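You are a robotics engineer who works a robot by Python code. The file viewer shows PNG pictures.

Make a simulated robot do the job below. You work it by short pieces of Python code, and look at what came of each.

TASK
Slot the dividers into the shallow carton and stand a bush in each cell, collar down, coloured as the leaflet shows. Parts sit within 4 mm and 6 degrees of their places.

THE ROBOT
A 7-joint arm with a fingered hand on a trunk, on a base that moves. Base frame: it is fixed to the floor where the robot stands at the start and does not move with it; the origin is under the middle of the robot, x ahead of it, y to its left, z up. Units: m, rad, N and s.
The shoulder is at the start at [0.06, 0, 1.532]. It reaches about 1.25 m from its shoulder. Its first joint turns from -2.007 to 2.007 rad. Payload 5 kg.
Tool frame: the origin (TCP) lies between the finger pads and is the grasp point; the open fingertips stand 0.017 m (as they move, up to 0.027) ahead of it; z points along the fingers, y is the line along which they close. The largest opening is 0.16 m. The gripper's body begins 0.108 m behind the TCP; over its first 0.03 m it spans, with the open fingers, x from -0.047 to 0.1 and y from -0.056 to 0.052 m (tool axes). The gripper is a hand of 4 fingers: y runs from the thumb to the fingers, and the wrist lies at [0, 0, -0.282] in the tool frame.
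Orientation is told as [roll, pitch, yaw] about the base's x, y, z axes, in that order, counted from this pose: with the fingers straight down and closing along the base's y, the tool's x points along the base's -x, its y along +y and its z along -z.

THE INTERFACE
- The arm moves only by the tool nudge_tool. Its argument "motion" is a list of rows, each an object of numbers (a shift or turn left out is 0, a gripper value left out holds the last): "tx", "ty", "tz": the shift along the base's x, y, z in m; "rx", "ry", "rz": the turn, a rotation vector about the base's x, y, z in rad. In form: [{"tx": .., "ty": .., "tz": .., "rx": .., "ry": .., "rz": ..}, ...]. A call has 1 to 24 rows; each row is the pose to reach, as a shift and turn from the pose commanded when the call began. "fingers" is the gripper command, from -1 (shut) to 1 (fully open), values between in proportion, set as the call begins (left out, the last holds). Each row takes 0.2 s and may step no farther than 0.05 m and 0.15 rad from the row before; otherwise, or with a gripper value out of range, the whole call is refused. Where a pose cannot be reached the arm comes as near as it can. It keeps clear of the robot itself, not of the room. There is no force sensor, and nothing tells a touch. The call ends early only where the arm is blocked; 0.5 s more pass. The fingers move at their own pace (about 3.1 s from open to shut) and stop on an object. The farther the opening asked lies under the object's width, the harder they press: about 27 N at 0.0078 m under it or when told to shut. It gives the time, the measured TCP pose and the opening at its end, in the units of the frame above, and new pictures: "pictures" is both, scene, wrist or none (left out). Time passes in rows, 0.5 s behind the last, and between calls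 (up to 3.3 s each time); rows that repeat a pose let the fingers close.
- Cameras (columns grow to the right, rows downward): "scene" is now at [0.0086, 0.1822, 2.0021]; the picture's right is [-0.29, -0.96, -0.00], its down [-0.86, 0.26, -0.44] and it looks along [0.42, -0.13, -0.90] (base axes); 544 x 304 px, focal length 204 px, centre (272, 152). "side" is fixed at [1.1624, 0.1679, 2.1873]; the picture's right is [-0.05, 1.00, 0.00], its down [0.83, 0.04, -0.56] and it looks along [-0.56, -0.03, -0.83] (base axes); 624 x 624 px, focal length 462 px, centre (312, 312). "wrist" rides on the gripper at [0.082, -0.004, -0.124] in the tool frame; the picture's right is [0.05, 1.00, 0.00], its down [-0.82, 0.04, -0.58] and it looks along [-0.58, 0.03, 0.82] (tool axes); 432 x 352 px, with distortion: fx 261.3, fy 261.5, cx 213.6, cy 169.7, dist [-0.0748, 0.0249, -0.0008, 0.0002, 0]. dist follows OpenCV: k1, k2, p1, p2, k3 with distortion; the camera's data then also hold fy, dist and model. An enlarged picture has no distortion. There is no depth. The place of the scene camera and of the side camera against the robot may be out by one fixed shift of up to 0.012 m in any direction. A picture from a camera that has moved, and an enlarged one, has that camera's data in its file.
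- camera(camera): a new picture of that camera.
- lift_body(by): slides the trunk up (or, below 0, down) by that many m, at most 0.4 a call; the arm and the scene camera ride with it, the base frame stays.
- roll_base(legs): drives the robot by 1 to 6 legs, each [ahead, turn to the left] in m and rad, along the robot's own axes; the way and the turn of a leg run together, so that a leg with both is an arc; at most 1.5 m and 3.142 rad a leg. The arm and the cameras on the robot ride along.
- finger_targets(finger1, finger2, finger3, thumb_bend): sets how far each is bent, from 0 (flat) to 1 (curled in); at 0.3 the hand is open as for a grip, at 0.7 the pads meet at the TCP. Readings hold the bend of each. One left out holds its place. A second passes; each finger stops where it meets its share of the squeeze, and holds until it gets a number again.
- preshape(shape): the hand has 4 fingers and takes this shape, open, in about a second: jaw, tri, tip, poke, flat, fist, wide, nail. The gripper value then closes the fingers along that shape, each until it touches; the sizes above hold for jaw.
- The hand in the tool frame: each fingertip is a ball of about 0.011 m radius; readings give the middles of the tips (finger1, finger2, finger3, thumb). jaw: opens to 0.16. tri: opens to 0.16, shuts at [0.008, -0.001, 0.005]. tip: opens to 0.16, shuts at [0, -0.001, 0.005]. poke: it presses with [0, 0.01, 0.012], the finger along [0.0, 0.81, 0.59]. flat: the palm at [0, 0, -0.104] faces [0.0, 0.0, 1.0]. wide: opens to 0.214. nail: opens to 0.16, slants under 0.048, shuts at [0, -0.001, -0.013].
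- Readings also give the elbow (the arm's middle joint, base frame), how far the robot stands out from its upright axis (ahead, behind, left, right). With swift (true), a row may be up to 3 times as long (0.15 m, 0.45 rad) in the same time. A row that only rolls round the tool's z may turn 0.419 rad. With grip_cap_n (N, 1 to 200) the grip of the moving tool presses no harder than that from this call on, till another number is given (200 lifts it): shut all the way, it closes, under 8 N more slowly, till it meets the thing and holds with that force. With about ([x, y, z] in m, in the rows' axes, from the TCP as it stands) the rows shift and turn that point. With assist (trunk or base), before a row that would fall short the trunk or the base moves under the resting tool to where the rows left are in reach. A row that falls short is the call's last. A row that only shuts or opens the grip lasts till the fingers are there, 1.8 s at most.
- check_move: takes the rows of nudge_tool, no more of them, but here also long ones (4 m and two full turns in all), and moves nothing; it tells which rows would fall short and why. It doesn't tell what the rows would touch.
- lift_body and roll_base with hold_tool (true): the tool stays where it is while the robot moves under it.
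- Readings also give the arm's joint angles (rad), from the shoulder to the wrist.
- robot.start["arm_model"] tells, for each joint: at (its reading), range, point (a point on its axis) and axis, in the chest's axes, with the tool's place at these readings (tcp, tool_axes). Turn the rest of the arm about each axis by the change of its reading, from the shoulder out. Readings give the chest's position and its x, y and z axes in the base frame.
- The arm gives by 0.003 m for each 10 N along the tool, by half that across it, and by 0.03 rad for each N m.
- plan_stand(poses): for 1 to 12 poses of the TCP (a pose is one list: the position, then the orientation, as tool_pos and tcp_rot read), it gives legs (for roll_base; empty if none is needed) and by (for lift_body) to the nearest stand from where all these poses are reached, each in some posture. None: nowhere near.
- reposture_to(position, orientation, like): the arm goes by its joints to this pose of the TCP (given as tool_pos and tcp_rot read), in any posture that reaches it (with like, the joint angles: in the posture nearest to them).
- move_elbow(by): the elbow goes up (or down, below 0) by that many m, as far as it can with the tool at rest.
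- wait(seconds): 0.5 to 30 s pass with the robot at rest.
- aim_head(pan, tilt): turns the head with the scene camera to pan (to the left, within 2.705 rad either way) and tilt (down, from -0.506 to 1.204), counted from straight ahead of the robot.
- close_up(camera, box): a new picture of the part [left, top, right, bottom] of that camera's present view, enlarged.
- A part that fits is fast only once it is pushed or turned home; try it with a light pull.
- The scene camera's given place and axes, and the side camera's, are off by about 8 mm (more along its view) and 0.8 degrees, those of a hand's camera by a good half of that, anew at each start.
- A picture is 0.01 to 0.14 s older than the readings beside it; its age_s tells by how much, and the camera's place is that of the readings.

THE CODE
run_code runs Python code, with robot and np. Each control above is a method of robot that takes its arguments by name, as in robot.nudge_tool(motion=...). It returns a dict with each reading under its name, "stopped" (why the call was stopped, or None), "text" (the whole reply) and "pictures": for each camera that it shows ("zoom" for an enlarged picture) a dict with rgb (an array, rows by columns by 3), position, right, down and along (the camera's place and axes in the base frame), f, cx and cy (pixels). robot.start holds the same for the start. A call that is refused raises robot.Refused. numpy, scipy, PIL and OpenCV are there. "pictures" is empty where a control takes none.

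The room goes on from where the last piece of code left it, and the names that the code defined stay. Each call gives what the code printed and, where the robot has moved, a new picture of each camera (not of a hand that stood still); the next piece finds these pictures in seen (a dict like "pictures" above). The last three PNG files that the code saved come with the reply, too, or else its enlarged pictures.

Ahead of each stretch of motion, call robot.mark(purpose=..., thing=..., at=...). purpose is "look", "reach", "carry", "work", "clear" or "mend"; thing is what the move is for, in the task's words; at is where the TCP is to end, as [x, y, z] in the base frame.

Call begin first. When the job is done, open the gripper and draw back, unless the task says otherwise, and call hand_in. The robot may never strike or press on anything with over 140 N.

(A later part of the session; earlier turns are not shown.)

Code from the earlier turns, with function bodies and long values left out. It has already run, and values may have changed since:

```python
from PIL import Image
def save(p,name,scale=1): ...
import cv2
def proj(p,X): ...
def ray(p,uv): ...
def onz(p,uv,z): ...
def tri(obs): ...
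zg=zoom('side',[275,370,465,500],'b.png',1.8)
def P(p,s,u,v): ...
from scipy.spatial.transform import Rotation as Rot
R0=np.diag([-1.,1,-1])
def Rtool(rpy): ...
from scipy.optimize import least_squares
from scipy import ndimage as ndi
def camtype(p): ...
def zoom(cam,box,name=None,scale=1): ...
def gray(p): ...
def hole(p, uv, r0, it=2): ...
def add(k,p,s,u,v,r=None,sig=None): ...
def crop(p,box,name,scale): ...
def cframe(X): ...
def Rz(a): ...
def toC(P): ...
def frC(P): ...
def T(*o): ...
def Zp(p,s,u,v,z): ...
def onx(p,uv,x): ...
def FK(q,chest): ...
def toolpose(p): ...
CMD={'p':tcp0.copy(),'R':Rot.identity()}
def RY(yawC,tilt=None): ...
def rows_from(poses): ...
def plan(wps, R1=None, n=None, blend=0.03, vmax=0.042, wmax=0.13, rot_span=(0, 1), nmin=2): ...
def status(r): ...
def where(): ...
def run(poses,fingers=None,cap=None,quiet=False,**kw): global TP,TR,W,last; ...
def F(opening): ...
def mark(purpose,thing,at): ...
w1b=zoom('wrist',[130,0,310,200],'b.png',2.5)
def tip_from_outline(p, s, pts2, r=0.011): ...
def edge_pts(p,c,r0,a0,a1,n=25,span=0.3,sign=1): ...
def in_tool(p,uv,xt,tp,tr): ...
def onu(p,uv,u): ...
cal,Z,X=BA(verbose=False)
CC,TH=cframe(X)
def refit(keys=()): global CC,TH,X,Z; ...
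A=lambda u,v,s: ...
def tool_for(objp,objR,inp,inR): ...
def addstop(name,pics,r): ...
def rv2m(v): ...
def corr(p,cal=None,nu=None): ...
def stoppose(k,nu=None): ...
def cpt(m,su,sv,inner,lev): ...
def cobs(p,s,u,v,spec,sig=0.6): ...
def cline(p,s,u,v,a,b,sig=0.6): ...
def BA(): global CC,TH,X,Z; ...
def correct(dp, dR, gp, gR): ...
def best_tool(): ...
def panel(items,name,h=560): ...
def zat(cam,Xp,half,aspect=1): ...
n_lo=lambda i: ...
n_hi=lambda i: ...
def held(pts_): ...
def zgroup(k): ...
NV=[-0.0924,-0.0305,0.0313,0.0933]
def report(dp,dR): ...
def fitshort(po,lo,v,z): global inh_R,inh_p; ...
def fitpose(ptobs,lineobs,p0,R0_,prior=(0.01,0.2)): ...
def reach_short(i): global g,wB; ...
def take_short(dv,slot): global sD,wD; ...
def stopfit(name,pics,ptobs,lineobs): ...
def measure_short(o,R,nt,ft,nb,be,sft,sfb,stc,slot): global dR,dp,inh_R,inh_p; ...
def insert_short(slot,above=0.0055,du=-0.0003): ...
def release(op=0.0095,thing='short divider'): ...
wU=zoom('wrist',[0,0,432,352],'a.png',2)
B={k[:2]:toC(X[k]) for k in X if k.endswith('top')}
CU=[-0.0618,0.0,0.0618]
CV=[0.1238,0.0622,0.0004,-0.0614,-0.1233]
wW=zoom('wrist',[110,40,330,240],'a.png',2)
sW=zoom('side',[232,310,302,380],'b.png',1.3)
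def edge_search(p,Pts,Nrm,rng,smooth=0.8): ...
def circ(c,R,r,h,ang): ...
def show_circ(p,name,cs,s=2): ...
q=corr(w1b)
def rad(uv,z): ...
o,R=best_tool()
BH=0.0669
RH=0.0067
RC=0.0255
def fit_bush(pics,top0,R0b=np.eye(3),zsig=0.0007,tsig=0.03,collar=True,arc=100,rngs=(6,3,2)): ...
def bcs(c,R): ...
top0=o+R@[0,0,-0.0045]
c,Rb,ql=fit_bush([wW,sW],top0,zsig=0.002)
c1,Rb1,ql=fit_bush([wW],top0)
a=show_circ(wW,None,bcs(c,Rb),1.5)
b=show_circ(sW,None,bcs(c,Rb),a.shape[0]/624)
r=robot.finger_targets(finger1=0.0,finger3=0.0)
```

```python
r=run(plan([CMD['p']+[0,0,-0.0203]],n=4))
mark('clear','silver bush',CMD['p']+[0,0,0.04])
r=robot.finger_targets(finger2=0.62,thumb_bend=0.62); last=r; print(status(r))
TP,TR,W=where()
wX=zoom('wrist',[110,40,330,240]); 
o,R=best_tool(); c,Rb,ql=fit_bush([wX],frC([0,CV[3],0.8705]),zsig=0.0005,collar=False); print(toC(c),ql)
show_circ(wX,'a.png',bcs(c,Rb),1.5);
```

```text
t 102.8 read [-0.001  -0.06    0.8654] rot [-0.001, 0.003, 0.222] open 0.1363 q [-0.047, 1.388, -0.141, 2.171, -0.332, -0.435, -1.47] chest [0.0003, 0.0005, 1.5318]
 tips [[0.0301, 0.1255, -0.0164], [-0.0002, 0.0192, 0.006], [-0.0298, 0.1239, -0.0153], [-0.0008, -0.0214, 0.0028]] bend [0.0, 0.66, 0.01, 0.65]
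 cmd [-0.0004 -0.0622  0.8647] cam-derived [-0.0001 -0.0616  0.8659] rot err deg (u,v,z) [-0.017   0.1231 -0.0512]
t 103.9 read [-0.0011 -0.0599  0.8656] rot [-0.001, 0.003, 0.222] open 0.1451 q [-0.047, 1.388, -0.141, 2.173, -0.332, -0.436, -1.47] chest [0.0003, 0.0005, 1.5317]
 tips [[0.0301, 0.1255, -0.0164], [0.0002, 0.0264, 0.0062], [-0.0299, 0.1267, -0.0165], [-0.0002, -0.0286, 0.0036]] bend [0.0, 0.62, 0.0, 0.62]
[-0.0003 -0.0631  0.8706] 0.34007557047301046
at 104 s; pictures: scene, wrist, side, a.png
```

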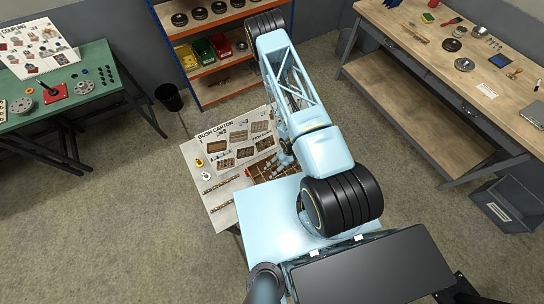

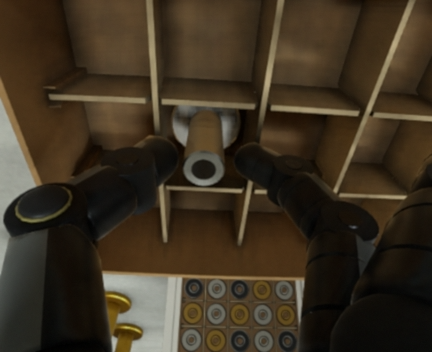

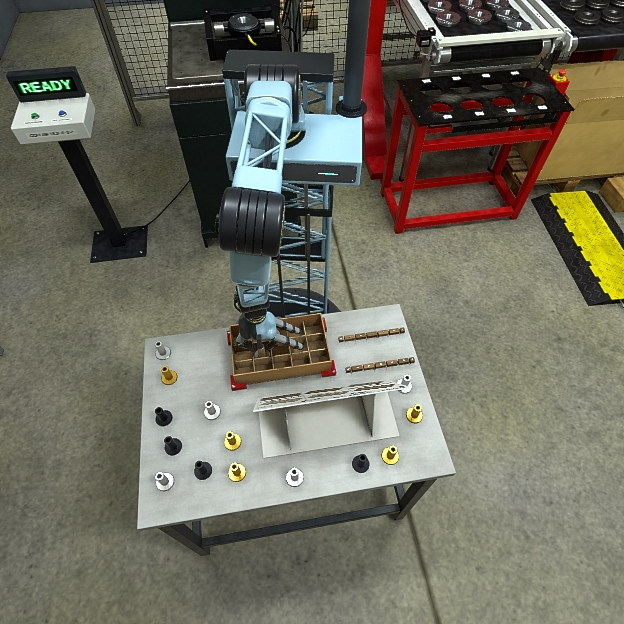

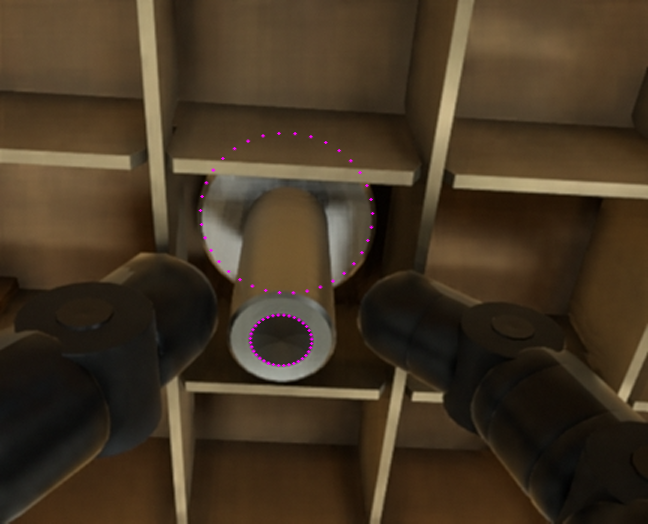

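```python
o,R=stoppose('sU')
for n,uv,xo in[('f DIP',(577,327),.0135),('f PIP',(687,431),.0135),('t DIP',(264,314),.014),('t PIP',(101,400),.015)]: print(n,in_tool(wU,np.array(uv)/2,xo,o,R))
o,R=toolpose(wW)
for n,uv,xo in[('f DIP',(645,430),.0135),('f PIP',(838,602),.0135),('t DIP',(164,420),.014)]: print(n,in_tool(wW,np.array(uv)/2,xo,o,R))
def hand_spheres(op):
    # op: how far each tip stands back from gripping the stem
    S=[]
    def link(a,b,ra,rb,n):
        for t in np.linspace(0,1,n): S.append(np.r_[np.array(a)*(1-t)+np.array(b)*t,ra*(1-t)+rb*t])
    def hinge(c,r,hw):
        for sx in(-1,1):
            for a in np.linspace(0,2*np.pi,12,endpoint=False): S.append([c[0]+sx*hw,c[1]+r*np.cos(a),c[2]+r*np.sin(a),0])
    def finger(tip,dip,pip,mcp,rt,rd,rp,hw):
        link(tip,dip,rt,rt+.0003,7); link(dip,pip,rd,rp-.001,8); link(pip,mcp,rp,rp,7); hinge(dip,rd,hw); hinge(pip,rp,hw+.001)
        d=np.array(tip)-dip; d/=np.linalg.norm(d); nrm=np.array([0,d[2],-d[1]])*np.sign(tip[1]); 
        for sx in(-.004,.004): S.append(np.r_[np.array(tip)+nrm*(rt-.002)+d*.004+[sx,0,0],.003])
    finger([0,.0195+op,.006],[0,.0335+.85*op,-.018],[0,.051+.5*op,-.050],[0,.041,-.113],.0105,.012,.014,.0135)
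    finger([0,-.0217-op,.003],[0,-.034-.9*op,-.0195],[0,-.059-.7*op,-.050],[0,-.04,-.11],.0125,.0125,.0145,.014)
    for sx in(-.03,.03): finger([sx,.126,-.016],[sx,.107,-.038],[sx,.081,-.068],[sx,.041,-.113],.0105,.012,.014,.0135)
    for x in(-.03,0,.03):
        for y in(-.04,0,.04):
            for z in(-.125,-.15): S.append([x,y,z,.023])
    for z in(-.125,-.15): S.append([-.058,0,z,.017])
    S.append([.088,-.004,-.135,.024]); S.append([.062,0,-.15,.018])
    S.append([0,0,-.19,.042]); S.append([0,0,-.23,.055]); S.append([0,0,-.282,.068])
    return np.array(S,float)
def sd_box(P,c,h,Rm=None):
    d=P-c
    if Rm is not None: d=d@Rm
    q=np.abs(d)-h; return np.linalg.norm(np.maximum(q,0),axis=1)+np.minimum(q.max(1),0)
def sd_cyl(P,c,r,z0,z1):
    q=np.c_[np.linalg.norm(P[:,:2]-c[:2],axis=1)-r,np.abs(P[:,2]-(z0+z1)/2)-(z1-z0)/2]; return np.linalg.norm(np.maximum(q,0),axis=1)+np.minimum(q.max(1),0)
ZF=0.8036; ZR=0.8754; ZB=ZF+BH
la=np.arctan2(0.3025-0.1515,1.0647-0.8063); LR=Rot.from_euler('y',la).as_matrix()
BOX=[('wall',np.array([s*.0932,0,.837]),np.array([.0019,.1574,.0384]),None) for s in(-1,1)]+[('wall',np.array([0,s*.1555,.837]),np.array([.095,.0019,.0384]),None) for s in(-1,1)]
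BOX+=[('div',np.array([s*.031,0,.826]),np.array([.0015,.152,.0225]),None) for s in(-1,1)]+[('div',np.array([0,v,.826]),np.array([.09,.0015,.0225]),None) for v in NV]
BOX+=[('leaflet',np.array([.227,.115,.9355]),np.array([.004,.211,.152]),LR),('stand',np.array([.26,.115,.86]),np.array([.06,.14,.065]),None),('stand2',np.array([.33,.115,.83]),np.array([.035,.14,.035]),None),('stand3',np.array([.29,.115,.95]),np.array([.03,.14,.06]),None),('rack',np.array([.04,.327,.807]),np.array([.07,.122,.01]),None),('table',np.array([.17,0,.7483]),np.array([.31,.46,.05]),None)]
ONTABLE={k:v.copy() for k,v in B.items() if k!='S2'}; PLACED={(1,3):'S2'}
def clear(S,p,Rm,skip=None,cells=None,table=None):
    P=p+S[:,:3]@Rm.T; best=(9,None)
    for n,c,h,Rb_ in BOX:
        d=(sd_box(P,c,h,Rb_)-S[:,3]); i=d.argmin(); best=min(best,(d[i],n,int(i)),key=lambda t:t[0])
    for k,c in (ONTABLE if table is None else table).items():
        if k!=skip and np.linalg.norm(c[:2]-p[:2])<0.25:
            d=sd_cyl(P,c,.0118,.798,.8655)-S[:,3]; i=d.argmin(); best=min(best,(d[i],k,int(i)),key=lambda t:t[0])
    for (i_,j_) in (PLACED if cells is None else cells):
        if (i_,j_)!=skip:
            d=sd_cyl(P,np.array([CU[i_],CV[j_]]),.0118+.0015,.80,ZB)-S[:,3]; i=d.argmin(); best=min(best,(d[i],(i_,j_),int(i)),key=lambda t:t[0])
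    return best
def RC_(yaw,a,b):
    # tool axes in carton axes: yaw, lean a towards the thumb, lean b towards the camera side
    return Rz(np.radians(yaw))@Rot.from_euler('y',-b,degrees=True).as_matrix()@Rot.from_euler('x',a,degrees=True).as_matrix()@R0
PIN=np.array([0,0,0.0045])   # pinch point in the tool
def tcp_for(top,Rm,depth): return np.array(top)-[0,0,depth]-Rm@PIN
S3_=hand_spheres(0.0045); S7=hand_spheres(0.0072)
ALL=[(i,j) for i in range(3) for j in range(5)]
for cell,yaw in[((1,2),0),((0,2),0),((2,2),0),((0,1),0),((0,3),0),((1,0),-90),((1,4),-90),((1,0),-70),((1,4),-70)]:
    for a in(4,6):
        Rm=RC_(yaw,a,0); p=tcp_for([CU[cell[0]],CV[cell[1]],ZB],Rm,0.008)
        print(cell,yaw,a,clear(S3_,p,Rm,cell,ALL),clear(S7,p,Rm,cell,ALL))
from scipy.optimize import brentq
for cell,yaws in[((0,0),(-45,135)),((0,4),(45,-135))]:
  bias=np.array([-np.sign(CU[cell[0]]),-np.sign(CV[cell[1]]),0])*0.0012
  for y0 in yaws[:1]:
    for b in(0,15,25,35,45,-15,-25,-35,-45):
        best=None
        for a in(0,4,8):
          for dy in range(-16,17,2):
            Rm=RC_(y0+dy,a,b); p=tcp_for(np.array([CU[cell[0]],CV[cell[1]],ZB])+bias,Rm,0.007)
            for drop in np.arange(0,0.03,0.001):
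                if best and drop>best[0]: break
                cl=clear(S3_,p+[0,0,drop],Rm,cell,ALL,{})
                if cl[0]>=0.001:
                    if best is None or (drop,-cl[0])<(best[0],-best[3][0]): best=(round(drop,3),y0+dy,a,cl)
                    break
        print(cell,'b',b,best)
```

```text
f DIP [ 0.0135  0.0429 -0.016 ]
f PIP [ 0.0135  0.0564 -0.0528]
t DIP [ 0.014  -0.039  -0.0176]
t PIP [ 0.015  -0.0613 -0.0522]
f DIP [ 0.0135  0.038  -0.0141]
f PIP [ 0.0135  0.0531 -0.0489]
t DIP [ 0.014  -0.0316 -0.0182]
(1, 2) 0 4 (np.float64(0.0015290607925019135), 'div', 72) (np.float64(-0.0003749522471448944), (1, 3), 76)
(1, 2) 0 6 (np.float64(0.0006050255506741711), 'div', 142) (np.float64(-0.0013758167646747664), (1, 3), 76)
(0, 2) 0 4 (np.float64(0.0015290607925019135), 'div', 72) (np.float64(-0.0003749522471448944), (0, 3), 76)
(0, 2) 0 6 (np.float64(0.0006050255506741711), 'div', 142) (np.float64(-0.0013758167646747664), (0, 3), 76)
(2, 2) 0 4 (np.float64(0.0015290607925019135), 'div', 72) (np.float64(-0.0003749522471448944), (2, 3), 76)
(2, 2) 0 6 (np.float64(0.0006050255506741711), 'div', 142) (np.float64(-0.0013758167646747664), (2, 3), 76)
(0, 1) 0 4 (np.float64(0.0015290607925019118), 'div', 72) (np.float64(-0.00037495224714489614), (0, 2), 76)
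(0, 1) 0 6 (np.float64(0.0006050255506741711), 'div', 142) (np.float64(-0.0013758167646747699), (0, 2), 76)
(0, 3) 0 4 (np.float64(0.0015519174547187556), 'div', 72) (np.float64(-0.00028708548959189596), (0, 4), 76)
(0, 3) 0 6 (np.float64(0.0005975967522162035), 'div', 142) (np.float64(-0.0012842957441618775), (0, 4), 76)
(1, 0) -90 4 (np.float64(0.0015519174547187573), 'div', 72) (np.float64(-0.0003749522471448944), (0, 0), 76)
(1, 0) -90 6 (np.float64(0.0005975967522162031), 'div', 142) (np.float64(-0.0013758167646747664), (0, 0), 76)
(1, 4) -90 4 (np.float64(0.0015519174547187573), 'div', 72) (np.float64(-0.0003749522471448944), (0, 4), 76)
(1, 4) -90 6 (np.float64(0.0005975967522162031), 'div', 142) (np.float64(-0.0013758167646747664), (0, 4), 76)
(1, 0) -70 4 (np.float64(0.0017391803116767147), 'div', 142) (np.float64(0.0011769932028928044), 'div', 72)
(1, 0) -70 6 (np.float64(0.0005910139635375245), 'div', 143) (np.float64(0.00018934274788951454), 'div', 72)
(1, 4) -70 4 (np.float64(0.0013981228743509518), 'wall', 99) (np.float64(0.0008863116811754352), 'wall', 98)
(1, 4) -70 6 (np.float64(-0.00011504333678331977), 'wall', 99) (np.float64(-0.0006101023578920575), 'wall', 99)
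(0, 0) b 0 (np.float64(0.013), -41, 0, (np.float64(0.0012174195379474773), 'wall', 73))
(0, 0) b 15 (np.float64(0.015), -35, 8, (np.float64(0.0015133961258243112), 'wall', 74))
(0, 0) b 25 (np.float64(0.015), -33, 8, (np.float64(0.0010061110178971686), 'wall', 0))
(0, 0) b 35 (np.float64(0.016), -33, 8, (np.float64(0.001060651646834547), 'wall', 109))
(0, 0) b 45 (np.float64(0.018), -41, 0, (np.float64(0.0010478474552100426), 'wall', 73))
(0, 0) b -15 (np.float64(0.011), -41, 0, (np.float64(0.0011835800603470087), 'wall', 1))
(0, 0) b -25 (np.float64(0.018), -37, 8, (np.float64(0.0014490069491854014), 'wall', 143))
(0, 0) b -35 (np.float64(0.017), -35, 8, (np.float64(0.001045620059538609), 'wall', 143))
(0, 0) b -45 (np.float64(0.017), -31, 8, (np.float64(0.0015412226954920217), 'wall', 70))
(0, 4) b 0 (np.float64(0.013), 47, 0, (np.float64(0.0012788199371824693), 'wall', 73))
(0, 4) b 15 (np.float64(0.014), 51, 4, (np.float64(0.0010902404306863574), 'wall', 1))
(0, 4) b 25 (np.float64(0.015), 55, 8, (np.float64(0.0011384101213708277), 'wall', 0))
(0, 4) b 35 (np.float64(0.016), 55, 8, (np.float64(0.0010187962396210077), 'wall', 75))
(0, 4) b 45 (np.float64(0.018), 47, 0, (np.float64(0.0011562136716702677), 'wall', 73))
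(0, 4) b -15 (np.float64(0.01), 47, 0, (np.float64(0.001101865508127341), 'wall', 73))
(0, 4) b -25 (np.float64(0.017), 51, 8, (np.float64(0.0011386634651040948), 'wall', 71))
(0, 4) b -35 (np.float64(0.017), 53, 8, (np.float64(0.0011356218024892884), 'wall', 143))
(0, 4) b -45 (np.float64(0.017), 57, 8, (np.float64(0.0016711269973604826), 'wall', 143))
at 104 s; pictures: none, as the robot has not moved
```

```python
S6_=hand_spheres(0.006)
def place_pose(cell,yaw,a,b,tilt=0,tdir=None,depth=0.0065,gap=0.0005):
    # hand as it gripped an upright bush (yaw,a,b); then both tipped by tilt towards tdir
    Rm=RC_(yaw,a,b); Tm=np.eye(3)
    if tilt:
        d=np.array(tdir,float); d/=np.linalg.norm(d); Tm=Rot.from_rotvec(np.cross([0,0,1],np.r_[d,0])*np.radians(tilt)).as_matrix()
    base=np.array([CU[cell[0]],CV[cell[1]],ZF+gap+RC*np.sin(np.radians(tilt))])
    return base+Tm@(np.array([0,0,BH-depth])-Rm@PIN),Tm@Rm
for cell,y0s in[((0,0),(-45,135)),((0,4),(45,-135)),((2,0),(45,-135)),((2,4),(-45,135))]:
  td=[-np.sign(CU[cell[0]]),-np.sign(CV[cell[1]])]
  for y0 in y0s:
    for tilt in(5,7,9):
        best=max(((clear(S6_,*place_pose(cell,y0+dy,a,0,tilt,td),cell,ALL,{}),y0+dy,a) for a in(2,4,6) for dy in range(-14,15,2)),key=lambda t:t[0][0])
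        print(cell,tilt,best)
print()
for cell,y0s in[((1,2),(0,-20,-45,-90)),((0,2),(0,-15,15)),((0,1),(0,-15)),((0,3),(0,-15)),((2,1),(0,-15)),((2,3),(0,-15)),((1,0),(-90,-75)),((1,4),(-90,-75))]:
    print(cell,[(y,a,clear(S6_,*place_pose(cell,y,a,0),cell,ALL,{})[:2]) for y in y0s for a in(4,)])
print()
for k,c in ONTABLE.items():
    print(k,[(y,round(clear(S7,tcp_for(c,RC_(y,4,0),.0065),RC_(y,4,0),k)[0]*1000)) for y in(-135,-90,-60,-45,-20,0,20,45,90)])
```

```text
(0, 0) 5 ((np.float64(-0.0004103164626191834), 'wall', 3), -37, 4)
(0, 0) 7 ((np.float64(0.001437030922204316), 'wall', 109), -37, 4)
(0, 0) 9 ((np.float64(0.003230366316479905), 'wall', 3), -39, 2)
(0, 0) 5 ((np.float64(-0.00040719683061185563), 'wall', 76), 129, 4)
(0, 0) 7 ((np.float64(0.0014571542198785273), 'wall', 76), 129, 4)
(0, 0) 9 ((np.float64(0.00317167788589889), 'wall', 75), 131, 2)
(0, 4) 5 ((np.float64(-0.00010870950571923409), 'wall', 3), 51, 4)
(0, 4) 7 ((np.float64(0.0016923382031302746), 'wall', 3), 49, 2)
(0, 4) 9 ((np.float64(0.0035603565011663313), 'wall', 3), 49, 2)
(0, 4) 5 ((np.float64(4.904278015496755e-05), 'wall', 3), -143, 4)
(0, 4) 7 ((np.float64(0.001822707057936761), 'wall', 3), -141, 2)
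(0, 4) 9 ((np.float64(0.003706235360566414), 'wall', 3), -141, 2)
(2, 0) 5 ((np.float64(-0.0004103164626191834), 'wall', 3), 37, 4)
(2, 0) 7 ((np.float64(0.001437030922204316), 'wall', 97), 37, 4)
(2, 0) 9 ((np.float64(0.003230366316479905), 'wall', 3), 39, 2)
(2, 0) 5 ((np.float64(-0.00040719683061185563), 'wall', 76), -129, 4)
(2, 0) 7 ((np.float64(0.0014571542198785273), 'wall', 76), -129, 4)
(2, 0) 9 ((np.float64(0.00317167788589889), 'wall', 75), -131, 2)
(2, 4) 5 ((np.float64(-0.00010870950571923409), 'wall', 3), -51, 4)
(2, 4) 7 ((np.float64(0.0016923382031302746), 'wall', 3), -49, 2)
(2, 4) 9 ((np.float64(0.0035603565011663313), 'wall', 3), -49, 2)
(2, 4) 5 ((np.float64(4.904278015496755e-05), 'wall', 3), 143, 4)
(2, 4) 7 ((np.float64(0.001822707057936761), 'wall', 3), 141, 2)
(2, 4) 9 ((np.float64(0.003706235360566414), 'wall', 3), 141, 2)

(1, 2) [(0, 4, (np.float64(0.0016593708973051298), (1, 3))), (-20, 4, (np.float64(0.0034175109804511425), 'div')), (-45, 4, (np.float64(0.003994004758013329), 'div')), (-90, 4, (np.float64(0.0016593708973051298), (0, 2)))]
(0, 2) [(0, 4, (np.float64(0.0016593708973051298), (0, 3))), (-15, 4, (np.float64(0.0032810778209260566), 'div')), (15, 4, (np.float64(0.0032810778209260566), 'div'))]
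(0, 1) [(0, 4, (np.float64(0.001659370897305128), (0, 2))), (-15, 4, (np.float64(0.0032810778209260566), 'div'))]
(0, 3) [(0, 4, (np.float64(0.001742597808087474), (0, 4))), (-15, 4, (np.float64(0.0032979115570287328), 'div'))]
(2, 1) [(0, 4, (np.float64(0.001659370897305128), (2, 2))), (-15, 4, (np.float64(0.0032810778209260566), 'div'))]
(2, 3) [(0, 4, (np.float64(0.001742597808087474), (2, 4))), (-15, 4, (np.float64(0.0032979115570287328), 'div'))]
(1, 0) [(-90, 4, (np.float64(0.0016593708973051298), (0, 0))), (-75, 4, (np.float64(0.0032979115570287362), 'div'))]
(1, 4) [(-90, 4, (np.float64(0.0016593708973051298), (0, 4))), (-75, 4, (np.float64(0.0032979115570287362), 'div'))]

S1 [(-135, 47), (-90, 17), (-60, 18), (-45, 31), (-20, 47), (0, 47), (20, 47), (45, 47), (90, 32)]
G1 [(-135, 42), (-90, 14), (-60, 33), (-45, 39), (-20, 47), (0, 47), (20, 47), (45, 47), (90, 17)]
K1 [(-135, 47), (-90, 17), (-60, 17), (-45, 25), (-20, 16), (0, 23), (20, 18), (45, 42), (90, 14)]
K2 [(-135, 29), (-90, 16), (-60, 12), (-45, 18), (-20, 16), (0, 39), (20, 16), (45, 17), (90, 17)]
S3 [(-135, 17), (-90, 20), (-60, 16), (-45, 12), (-20, 5), (0, 6), (20, 4), (45, 7), (90, 42)]
G2 [(-135, 6), (-90, -25), (-60, 10), (-45, 21), (-20, 17), (0, -1), (20, -11), (45, -4), (90, 13)]
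S5 [(-135, -16), (-90, 14), (-60, 23), (-45, 13), (-20, 6), (0, -2), (20, -17), (45, 0), (90, 8)]
S4 [(-135, 42), (-90, 34), (-60, 47), (-45, 47), (-20, 20), (0, 14), (20, 13), (45, 29), (90, 16)]
K3 [(-135, 36), (-90, 47), (-60, 45), (-45, 30), (-20, 18), (0, 17), (20, 12), (45, 13), (90, 38)]
G3 [(-135, 37), (-90, 27), (-60, 21), (-45, 16), (-20, 30), (0, 24), (20, 22), (45, 29), (90, 24)]
G4 [(-135, -1), (-90, -12), (-60, -11), (-45, -18), (-20, -8), (0, -10), (20, -18), (45, -5), (90, 2)]
G5 [(-135, 15), (-90, 6), (-60, -3), (-45, -2), (-20, 7), (0, -12), (20, -22), (45, 4), (90, -18)]
K4 [(-135, 4), (-90, -3), (-60, 1), (-45, -7), (-20, -23), (0, -23), (20, -13), (45, -20), (90, -46)]
S6 [(-135, 8), (-90, 3), (-60, 4), (-45, 0), (-20, -15), (0, -16), (20, 10), (45, -25), (90, -39)]
at 104 s; pictures: none, as the robot has not moved
```

```python
def onv(p,uv,v):
    q=corr(p); o=toC(q['position']); d=ray(q,uv)@Rz(TH); return o+d*(v-o[1])/d[1]
f1=Zp(zg,1.8,574,573,0.801); f2=Zp(zg,1.8,92,650,0.801); print(f1,f2,Zp(zg,1.8,735,569,0.80))
print(onv(zg,A(592,320,1.8),f1[1]),onv(zg,A(585,420,1.8),f1[1]),onv(zg,A(60,400,1.8),f2[1]))
sL=zoom('side',[240,370,430,500],'a.png',1.8)
```

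```text
[0.3336 0.2412 0.801 ] [ 0.3327 -0.0114  0.801 ] [0.3449 0.3245 0.8   ]
[0.2783 0.2412 0.9959] [0.299  0.2412 0.9236] [ 0.2678 -0.0114  0.9735]
at 104 s; pictures: a.png
```

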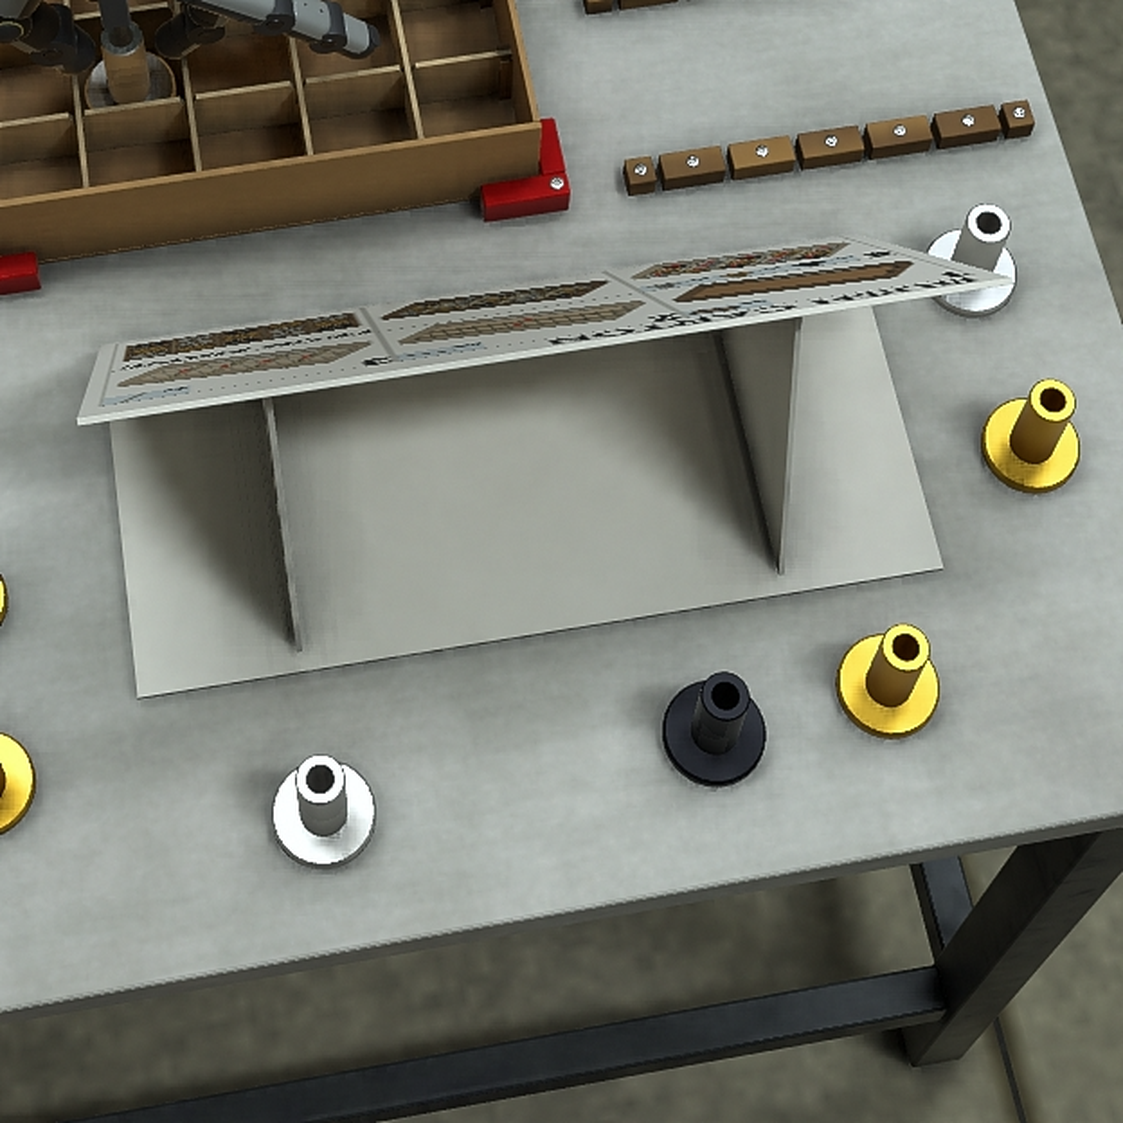

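```python
GR=Rot.from_euler('y',-15.6,degrees=True).as_matrix()
BOX=[b for b in BOX if not b[0].startswith('stand')]+[('gusset',np.array([.279,v,.90]),np.array([.026,.003,.11]),GR) for v in(.2412,-.0114)]
def toRot(Rm): return Rot.from_matrix(Rz(TH)@Rm@R0.T)
def toRm(R): return Rz(TH).T@R.as_matrix()@R0
def plan2(wps,R1,blend,span=(0.15,0.85),vmax=0.043,wmax=0.135,v0=(0.008,0.004),k=(0.55,0.4)):
    Pts=[CMD['p']]+[np.array(w,float) for w in wps]; dense=[Pts[0]]
    for i in range(1,len(Pts)-1):
        a,b,c=Pts[i-1],Pts[i],Pts[i+1]; la_=np.linalg.norm(b-a); lc=np.linalg.norm(c-b); bi,bo=blend[i-1]
        p0=b+(a-b)/la_*min(bi,la_*(.5 if i>1 else .95)); p2=b+(c-b)/lc*min(bo,lc*(.5 if i<len(Pts)-2 else .95))
        for t in np.linspace(0,1,16): dense.append((1-t)**2*p0+2*t*(1-t)*b+t*t*p2)
    dense.append(Pts[-1]); dense=np.array(dense); s=np.r_[0,np.cumsum(np.linalg.norm(np.diff(dense,axis=0),axis=1))]; L=s[-1]
    rv=(R1*CMD['R'].inv()).as_rotvec(); ang=np.linalg.norm(rv); ss=np.linspace(0,L,1500)
    s0,s1=span[0],L-span[1]   # metres kept without turning at the start and at the end
    f=np.clip((ss-s0)/max(s1-s0,1e-6),0,1); gq=0.7*f+0.3*(3*f*f-2*f**3)
    v=np.minimum(vmax,np.minimum(v0[0]+k[0]*ss,v0[1]+k[1]*(L-ss))); v=np.minimum(v,wmax/np.maximum(ang*np.gradient(gq,ss),1e-9))
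    t=np.r_[0,np.cumsum(np.diff(ss)/v[1:])]; n=int(np.ceil(t[-1])); out=[]
    for ti in np.arange(1,n+1)*t[-1]/n:
        si=np.interp(ti,t,ss); out.append((np.array([np.interp(si,s,dense[:,j]) for j in range(3)]),Rot.from_rotvec(rv*np.interp(si,ss,gq))*CMD['R']))
    return out
def bush_spheres(ip,iR):
    a=np.linspace(0,2*np.pi,16,endpoint=False); P=np.vstack([circ(ip,iR,RC,-BH,a),circ(ip,iR,RC,-BH+.006,a)]); return np.c_[P,np.zeros(len(P))]
def pathclear(ps,S,skip=(),extra=None):
    out=[]; prev=(CMD['p'],CMD['R']); cells=[c for c in PLACED if c not in skip]; tab={k:v for k,v in ONTABLE.items() if k not in skip}
    for p,R in ps:
        c=min((clear(S,toC(pp),toRm(RR),None,cells,tab) for pp,RR in[((p+prev[0])/2,Rot.concatenate([R,prev[1]]).mean()),(p,R)]),key=lambda t:t[0]); out.append(c); prev=(p,R)
    return out
def fmt(cl): return ' '.join('%d%s'%(round(c[0]*1000),str(c[1])[:2] if c[0]<0.012 else '') for c in cl)
def run_long(ps,**kw):
    if len(ps)<=24: return run(ps,**kw)
    h_=len(ps)//2; run(ps[:h_],quiet=True); return run(ps[h_:],**kw)
BIAS=np.array([0.0,0.0009,0.0006])   # usual reached minus commanded, carton axes
DEPTH=0.007
def plan_reach(k,yaw,a=4,b=0,via=(),zt=0.918,blend=None):
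    Rm=RC_(yaw,a,b); gC=tcp_for(ONTABLE[k],Rm,DEPTH); g=frC(gC-BIAS)
    wps=[np.r_[CMD['p'][:2],zt]]+[frC(v) for v in via]+[np.r_[g[:2],zt+0.008],g]
    blend=blend or [(0.022,0.03)]+[(0.08,0.08)]*len(via)+[(0.04,0.022)]
    ps=plan2(wps,toRot(Rm),blend,span=(0.04,0.045)); last_cell=list(PLACED)[-1]
    print(len(ps),'rows; clearance mm:',fmt(pathclear(ps,S6_,skip=(k,last_cell))))
    txt=robot.check_move(motion=rows_from(ps[1::2][:23]+[ps[-1]]))['text'].split('\n')[0]; print(txt)
    return ps
for k in['G2','S5','G4','G5','K4','S6','S3']:
    c=ONTABLE[k]
    print(k,[[(y,b,round(clear(S7,tcp_for(c,RC_(y,4,b),DEPTH),RC_(y,4,b),k)[0]*1000)) for y in(-135,-110,-90,-60,-45,-20,0,45,90)] for b in((0,) if k!='G4' else (0,15))])
ps=plan_reach('G1',-35)
```

```text
G2 [[(-135, 0, 6), (-110, 0, 2), (-90, 0, -25), (-60, 0, 9), (-45, 0, 21), (-20, 0, 19), (0, 0, -1), (45, 0, -4), (90, 0, 13)]]
S5 [[(-135, 0, -16), (-110, 0, -7), (-90, 0, 14), (-60, 0, 23), (-45, 0, 13), (-20, 0, 5), (0, 0, -3), (45, 0, 0), (90, 0, 8)]]
G4 [[(-135, 0, -1), (-110, 0, -6), (-90, 0, -12), (-60, 0, -11), (-45, 0, -18), (-20, 0, -8), (0, 0, -10), (45, 0, -5), (90, 0, 2)], [(-135, 15, 26), (-110, 15, 28), (-90, 15, 24), (-60, 15, 19), (-45, 15, 8), (-20, 15, -4), (0, 15, -11), (45, 15, -15), (90, 15, -39)]]
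G5 [[(-135, 0, 31), (-110, 0, 27), (-90, 0, 25), (-60, 0, 19), (-45, 0, 26), (-20, 0, 15), (0, 0, 14), (45, 0, 26), (90, 0, -6)]]
K4 [[(-135, 0, 35), (-110, 0, 32), (-90, 0, 35), (-60, 0, 37), (-45, 0, 32), (-20, 0, 23), (0, 0, 22), (45, 0, -7), (90, 0, 6)]]
S6 [[(-135, 0, 46), (-110, 0, 31), (-90, 0, 28), (-60, 0, 39), (-45, 0, 42), (-20, 0, 26), (0, 0, 24), (45, 0, 36), (90, 0, 13)]]
S3 [[(-135, 0, 17), (-110, 0, 36), (-90, 0, 19), (-60, 0, 16), (-45, 0, 11), (-20, 0, 5), (0, 0, 6), (45, 0, 7), (90, 0, 42)]]
15 rows; clearance mm: 5di 19 41 29 30 30 48 60 67 71 62 54 49 47 46
every row is in reach
at 104 s; pictures: scene, wrist, side
```

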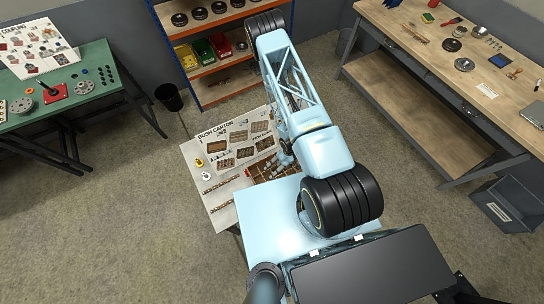

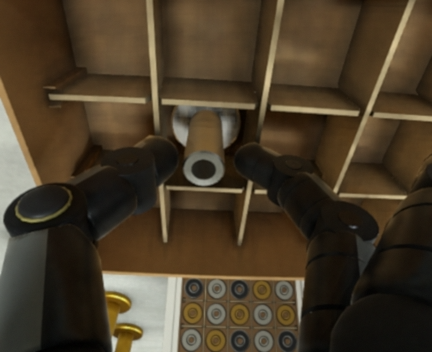

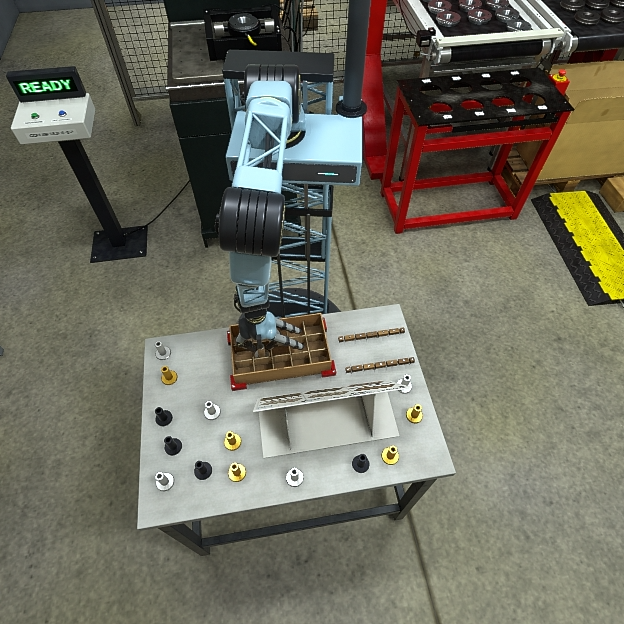

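```python
NAME={'S':'silver bush','G':'gold bush','K':'black bush'}
def cam_tool(p): return toolpose(p)
def do_reach(k,ps):
    global wR,cur
    cur=k; mark('reach',NAME[k[0]],ps[-1][0]); run_long(ps,quiet=True)
    wR=zoom('wrist',[130,60,290,220]); o,R=toolpose(wR)
    c,Rb,ql=fit_bush([wR],frC(ONTABLE[k]),zsig=0.0003,tsig=0.002)
    off=R.T@(c-o); pin=R.T@(c-[0,0,DEPTH]-o)-PIN
    print('tool',toC(best_tool()[0]),'cmd',toC(CMD['p']),'bush',toC(c),'was',ONTABLE[k],'fit',round(ql,2),'pinch offset (tool)',pin)
    return pin,c,Rb
pin,c,Rb=do_reach('G1',ps)
show_circ(wR,'a.png',bcs(c,Rb),1.3);
```

```text
tool [ 0.0302 -0.3741  0.8615] cmd [ 0.0304 -0.3741  0.8621] bush [ 0.0301 -0.3731  0.8677] was [ 0.0306 -0.3729  0.8652] fit 0.43 pinch offset (tool) [ 0.001   0.0008 -0.0034]
at 107 s; pictures: scene, wrist, side, a.png
```

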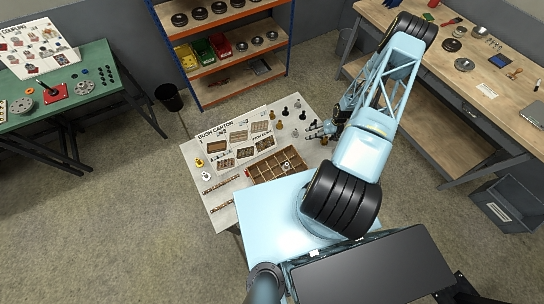

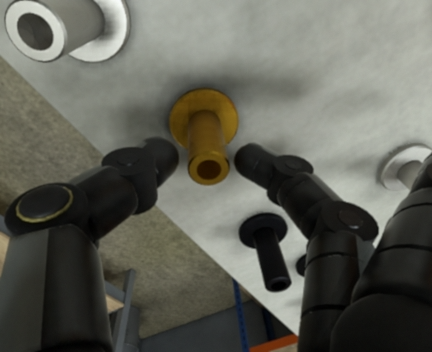

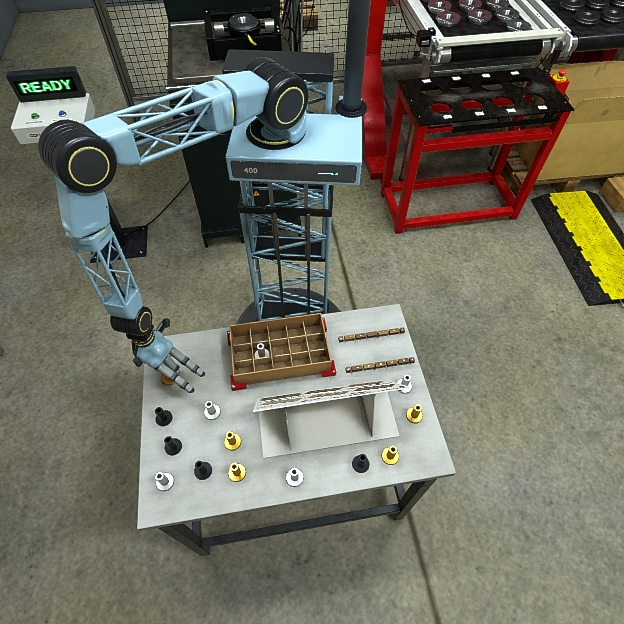

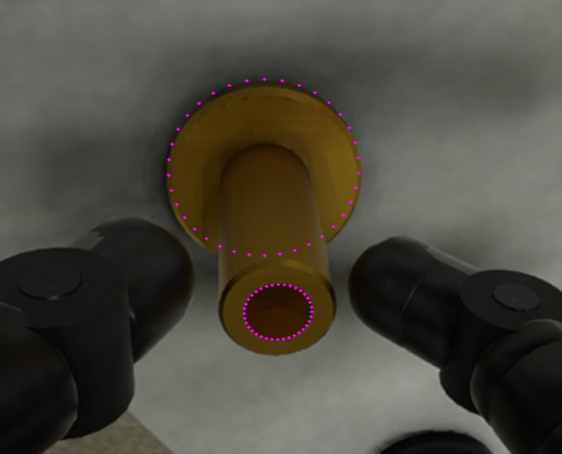

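```python
def fit_bush(pics,top0,R0b=np.eye(3),zsig=0.0003,tsig=0.03,collar=True,arc=100,rngs=(7,3,2),ret_r=False):
    x=np.zeros(7); st_=lambda x:(top0+x[:3],rv2m(np.array([x[3],x[4],0]))@R0b)
    Q=[corr(p) for p in pics]
    for rng in rngs:
        obs=[]; c,R=st_(x)
        for p,q in zip(pics,Q):
            d=R.T@(q['position']-c); a0=np.arctan2(d[1],d[0]); pxmm=q['f']/np.linalg.norm(d)/1000
            cs=[(RH,5,0,np.linspace(0,2*np.pi,40,endpoint=False))]
            if collar: cs.append((RC,6,-BH+0.003,a0+np.radians(np.linspace(-arc,arc,40))))
            for r,ir,h,ang in cs:
                P0=proj(q,circ(c,R,r+x[ir],h,ang)); P1=proj(q,circ(c,R,r+x[ir],h,ang+0.01)); t=P1-P0; t/=np.linalg.norm(t,axis=1)[:,None]; N=np.c_[t[:,1],-t[:,0]]
                E,gm=edge_search(p,P0,N,max(2,rng*0.35*pxmm)); w=np.clip(gm/0.08,0.1,1)
                obs.append((q,r,ir,h,ang,E,N,w/(pxmm*(0.25 if ir==5 else 0.7))))
        def dat(x):
            c,R=st_(x); return np.concatenate([((proj(q,circ(c,R,r+x[ir],h,ang))-E)*N).sum(1)*w for q,r,ir,h,ang,E,N,w in obs])
        def res(x):
            d=dat(x); d=np.sign(d)*np.sqrt(2.25*np.log1p(d*d/2.25))
            return np.concatenate([d/2,x[:2]/0.004,[x[2]/zsig],x[3:5]/tsig,x[5:]/[0.00008,0.0002]])
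        x=least_squares(res,x,x_scale=.002).x
    c,R=st_(x); q_=float(np.median(np.abs(dat(x))))
    return (c,R,q_,x[5:]) if ret_r else (c,R,q_)
o,R=toolpose(wR); c,Rb,ql,rr=fit_bush([wR],frC(ONTABLE['G1']),zsig=0.00005,tsig=0.03,ret_r=True); print(toC(c),toC(c+Rb@[0,0,-BH]),ql,rr,R.T@(c-[0,0,DEPTH]-o)-PIN)
SIDE=dict(robot.start['pictures']['side'],cam='side')
def check_cells(cells=None,show=True):
    z=zoom('side',[226,300,336,390]); out={}; cs=[]
    for cell in cells or PLACED:
        t0=frC([CU[cell[0]],CV[cell[1]],ZB]); c,_,ql=fit_bush([z],t0,zsig=0.00005,collar=False,rngs=(9,5,3)); out[cell]=(np.round((toC(c)-toC(t0))[:2]*1000,1).tolist(),round(ql,2)); cs.append((c,np.eye(3),RH,0))
    print('cell offsets mm (u,v):',out)
    return z,cs
z,cs=check_cells()
```

```text
[ 0.0316 -0.374   0.8652] [ 0.0313 -0.3738  0.7983] 0.42629480375629447 [0.0001 0.0001] [-0.0007  0.0008 -0.0009]
cell offsets mm (u,v): {(1, 3): ([-0.5, -0.8], 0.06)}
at 107 s; pictures: 245_zoom.png
```

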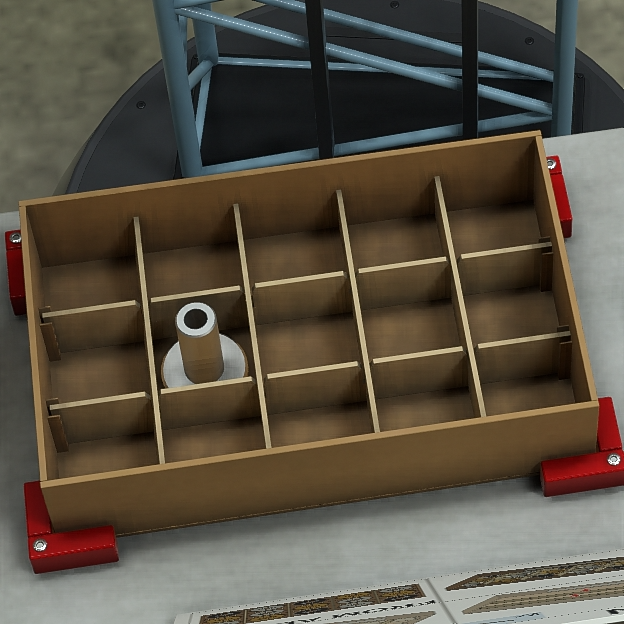

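```python
def measure_inhand(zt):
    global ip,iR,wH
    wH=zoom('wrist',[130,60,290,220]); o,R=toolpose(wH)
    c,Rb,ql=fit_bush([wH],o+R@ip,R0b=R@iR,zsig=0.00005,tsig=0.04)
    ip=R.T@(c-o); iR=R.T@Rb; return c,Rb,ql
def grip():
    global last,ip,iR,TP,TR,W,iR0
    o,R=toolpose(wR); ip=R.T@(cR-o); iR=R.T; iR0=iR.copy()
    last=robot.finger_targets(finger2=0.71,thumb_bend=0.71); TP,TR,W=where()
    tp_=last['fingertips']; gap=tp_[1][1]-tp_[3][1]; c,Rb,ql=measure_inhand(0)
    print('grip: tips apart %.4f'%gap,'bend',last['bend'],'in hand',ip,'tilt deg',np.degrees(Rz(TH).T@Rb[:,2])[:2].round(1),'fit',round(ql,2))
    assert 0.036<gap<0.047
def goal(cell,yaw,tilt=0,lift=0.0):
    # tool pose that stands the held bush on the cell floor (+lift), hand turned to yaw
    Tm=np.eye(3)
    if tilt:
        d=np.array([-np.sign(CU[cell[0]]),-np.sign(CV[cell[1]]),0.]); d/=np.linalg.norm(d); Tm=rv2m(np.cross([0,0,1],d)*np.radians(tilt))
    ax=iR[:,2]; Rn=RC_(yaw,*AB); w=Rn@ax; cr=np.cross(w,[0,0,1.]); Rm=Tm@rv2m(cr*UPFIX)@Rn
    axw=Rm@ax; base=np.array([CU[cell[0]],CV[cell[1]],ZF+RC*np.hypot(*axw[:2])+lift])
    return base+axw*BH-Rm@ip,Rm
UPFIX=1.0; AB=(4,0)
def plan_carry(cell,yaw,tilt=0,via=(),zt=0.956,blend=None,hover=0.077):
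    pC,Rm=goal(cell,yaw,tilt,hover); tp=frC(pC-BIAS)
    wps=[np.r_[CMD['p'][:2],zt]]+[frC(v) for v in via]+[np.r_[tp[:2],max(zt,tp[2]+0.012)],tp]
    blend=blend or [(0.02,0.03)]+[(0.08,0.08)]*len(via)+[(0.04,0.012)]
    ps=plan2(wps,toRot(Rm),blend,span=(0.05,0.01),v0=(0.008,0.006),k=(0.5,0.45))
    S=np.vstack([hand_spheres(0),bush_spheres(ip,iR)]); cl=pathclear(ps,S,skip=(cur,))
    print(len(ps),'rows; clearance mm:',fmt(cl)); txt=robot.check_move(motion=rows_from(ps[1::2][:23]+[ps[-1]]))['text'].split('\n')[0]; print(txt)
    assert min(c[0] for c in cl[1:])>0.002 and txt.startswith('every')
    return ps
def do_carry(ps,cell,yaw,tilt=0):
    global JOB
    JOB=(cell,yaw,tilt); mark('carry',NAME[cur[0]],frC(goal(cell,yaw,tilt)[0])); run_long(ps,quiet=True)
    c,Rb,ql=measure_inhand(0); o,R=best_tool(); top=o+R@ip; base=top-R@iR[:,2]*BH
    print('hover: in hand',ip,'base',toC(base),'off mm',((toC(base)[:2]-[CU[cell[0]],CV[cell[1]]])*1000).round(1),'tilt',np.degrees(Rz(TH).T@R@iR[:,2])[:2].round(1),'fit',round(ql,2),'bend',last['bend'],'q',last['joint angles'])
    return c,Rb
cR=fit_bush([wR],frC(ONTABLE['G1']),zsig=0.00005,tsig=0.002)[0]
grip()
ps=plan_carry((1,4),-75)
c,Rb=do_carry(ps,(1,4),-75)
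show_circ(wH,'a.png',bcs(c,Rb),1.3);
```

```text
grip: tips apart 0.0388 bend [0.0, 0.57, 0.0, 0.73] in hand [ 0.0006 -0.0002 -0.0035] tilt deg [-3.7 -1.9] fit 0.4
13 rows; clearance mm: 4ta 16 36 66 73 90 72 34 17 17 15 11wa 6wa
every row is in reach
hover: in hand [-0.0011  0.002  -0.0035] base [ 0.0006 -0.1261  0.8798] off mm [ 0.6 -2.8] tilt [1.7 0.2] fit 0.35 bend [0.0, 0.56, 0.0, 0.75] q [0.346, 1.194, 0.033, 2.241, 0.021, -0.271, -0.843]
at 112 s; pictures: scene, wrist, side, a.png
```

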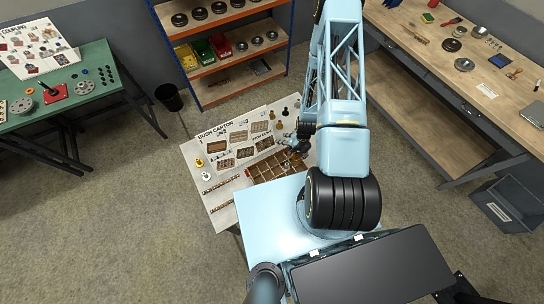

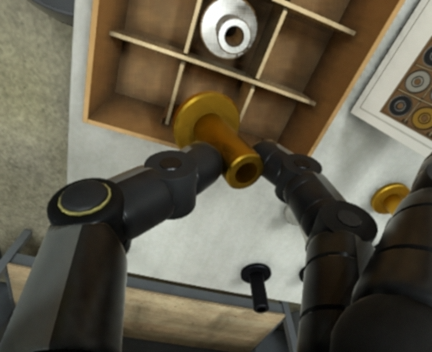

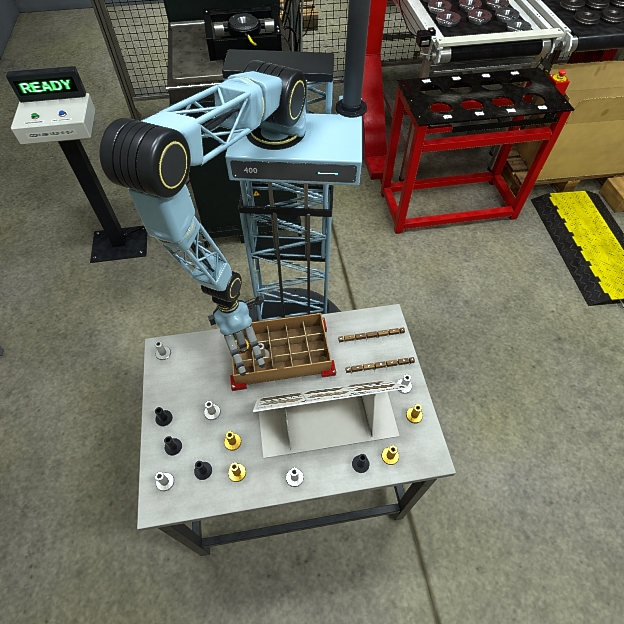

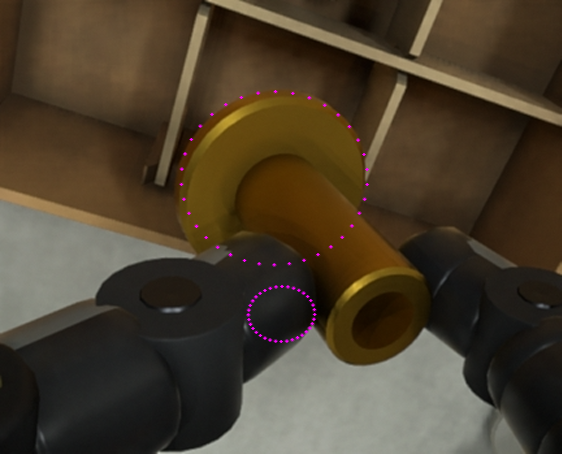

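```python
print(last['fingertips'])
o,R=toolpose(wH)
sZ=zoom('side',[215,305,285,385],'b.png',1.2)
best=None
for zz in(-0.002,-0.004,-0.006):
    q=corr(wH); d=R.T@ray(q,A(381,319,1.3)); oo=R.T@(q['position']-o); t0=oo+d*(zz-oo[2])/d[2]
    Rb0=R@Rot.from_euler('x',18,degrees=True).as_matrix()@R0
    c,Rb,ql,rr=fit_bush([wH],o+R@t0,R0b=Rb0,zsig=0.003,tsig=0.2,rngs=(14,9,5,3,2),ret_r=True)
    print(R.T@(c-o),R.T@Rb[:,2],'base',toC(c-Rb[:,2]*BH),ql,rr,np.degrees(np.arcsin(Rz(TH).T@Rb[:,2])))
show_circ(wH,'a.png',bcs(c,Rb),1.6);
```

```text
[[0.0298, 0.1268, -0.016], [0.0001, 0.0354, 0.0107], [-0.0299, 0.1267, -0.0165], [-0.0008, -0.003, 0.0002]]
[-0.      0.0222 -0.0058] [ 0.0285  0.349  -0.9367] base [-0.0001 -0.1259  0.8866] 0.27984961315009593 [0.     0.0001] [19.3958  5.1691 69.8733]
[ 0.0004  0.0221 -0.0064] [ 0.0314  0.3467 -0.9375] base [-0.0001 -0.1257  0.8872] 0.3195102943483481 [0.     0.0001] [19.2149  5.2918 70.014 ]
[ 0.0007  0.022  -0.0068] [ 0.0367  0.3447 -0.938 ] base [-0.0001 -0.1257  0.8876] 0.3078856653128832 [0.     0.0001] [19.0145  5.5562 70.1298]
at 112 s; pictures: b.png, a.png
```

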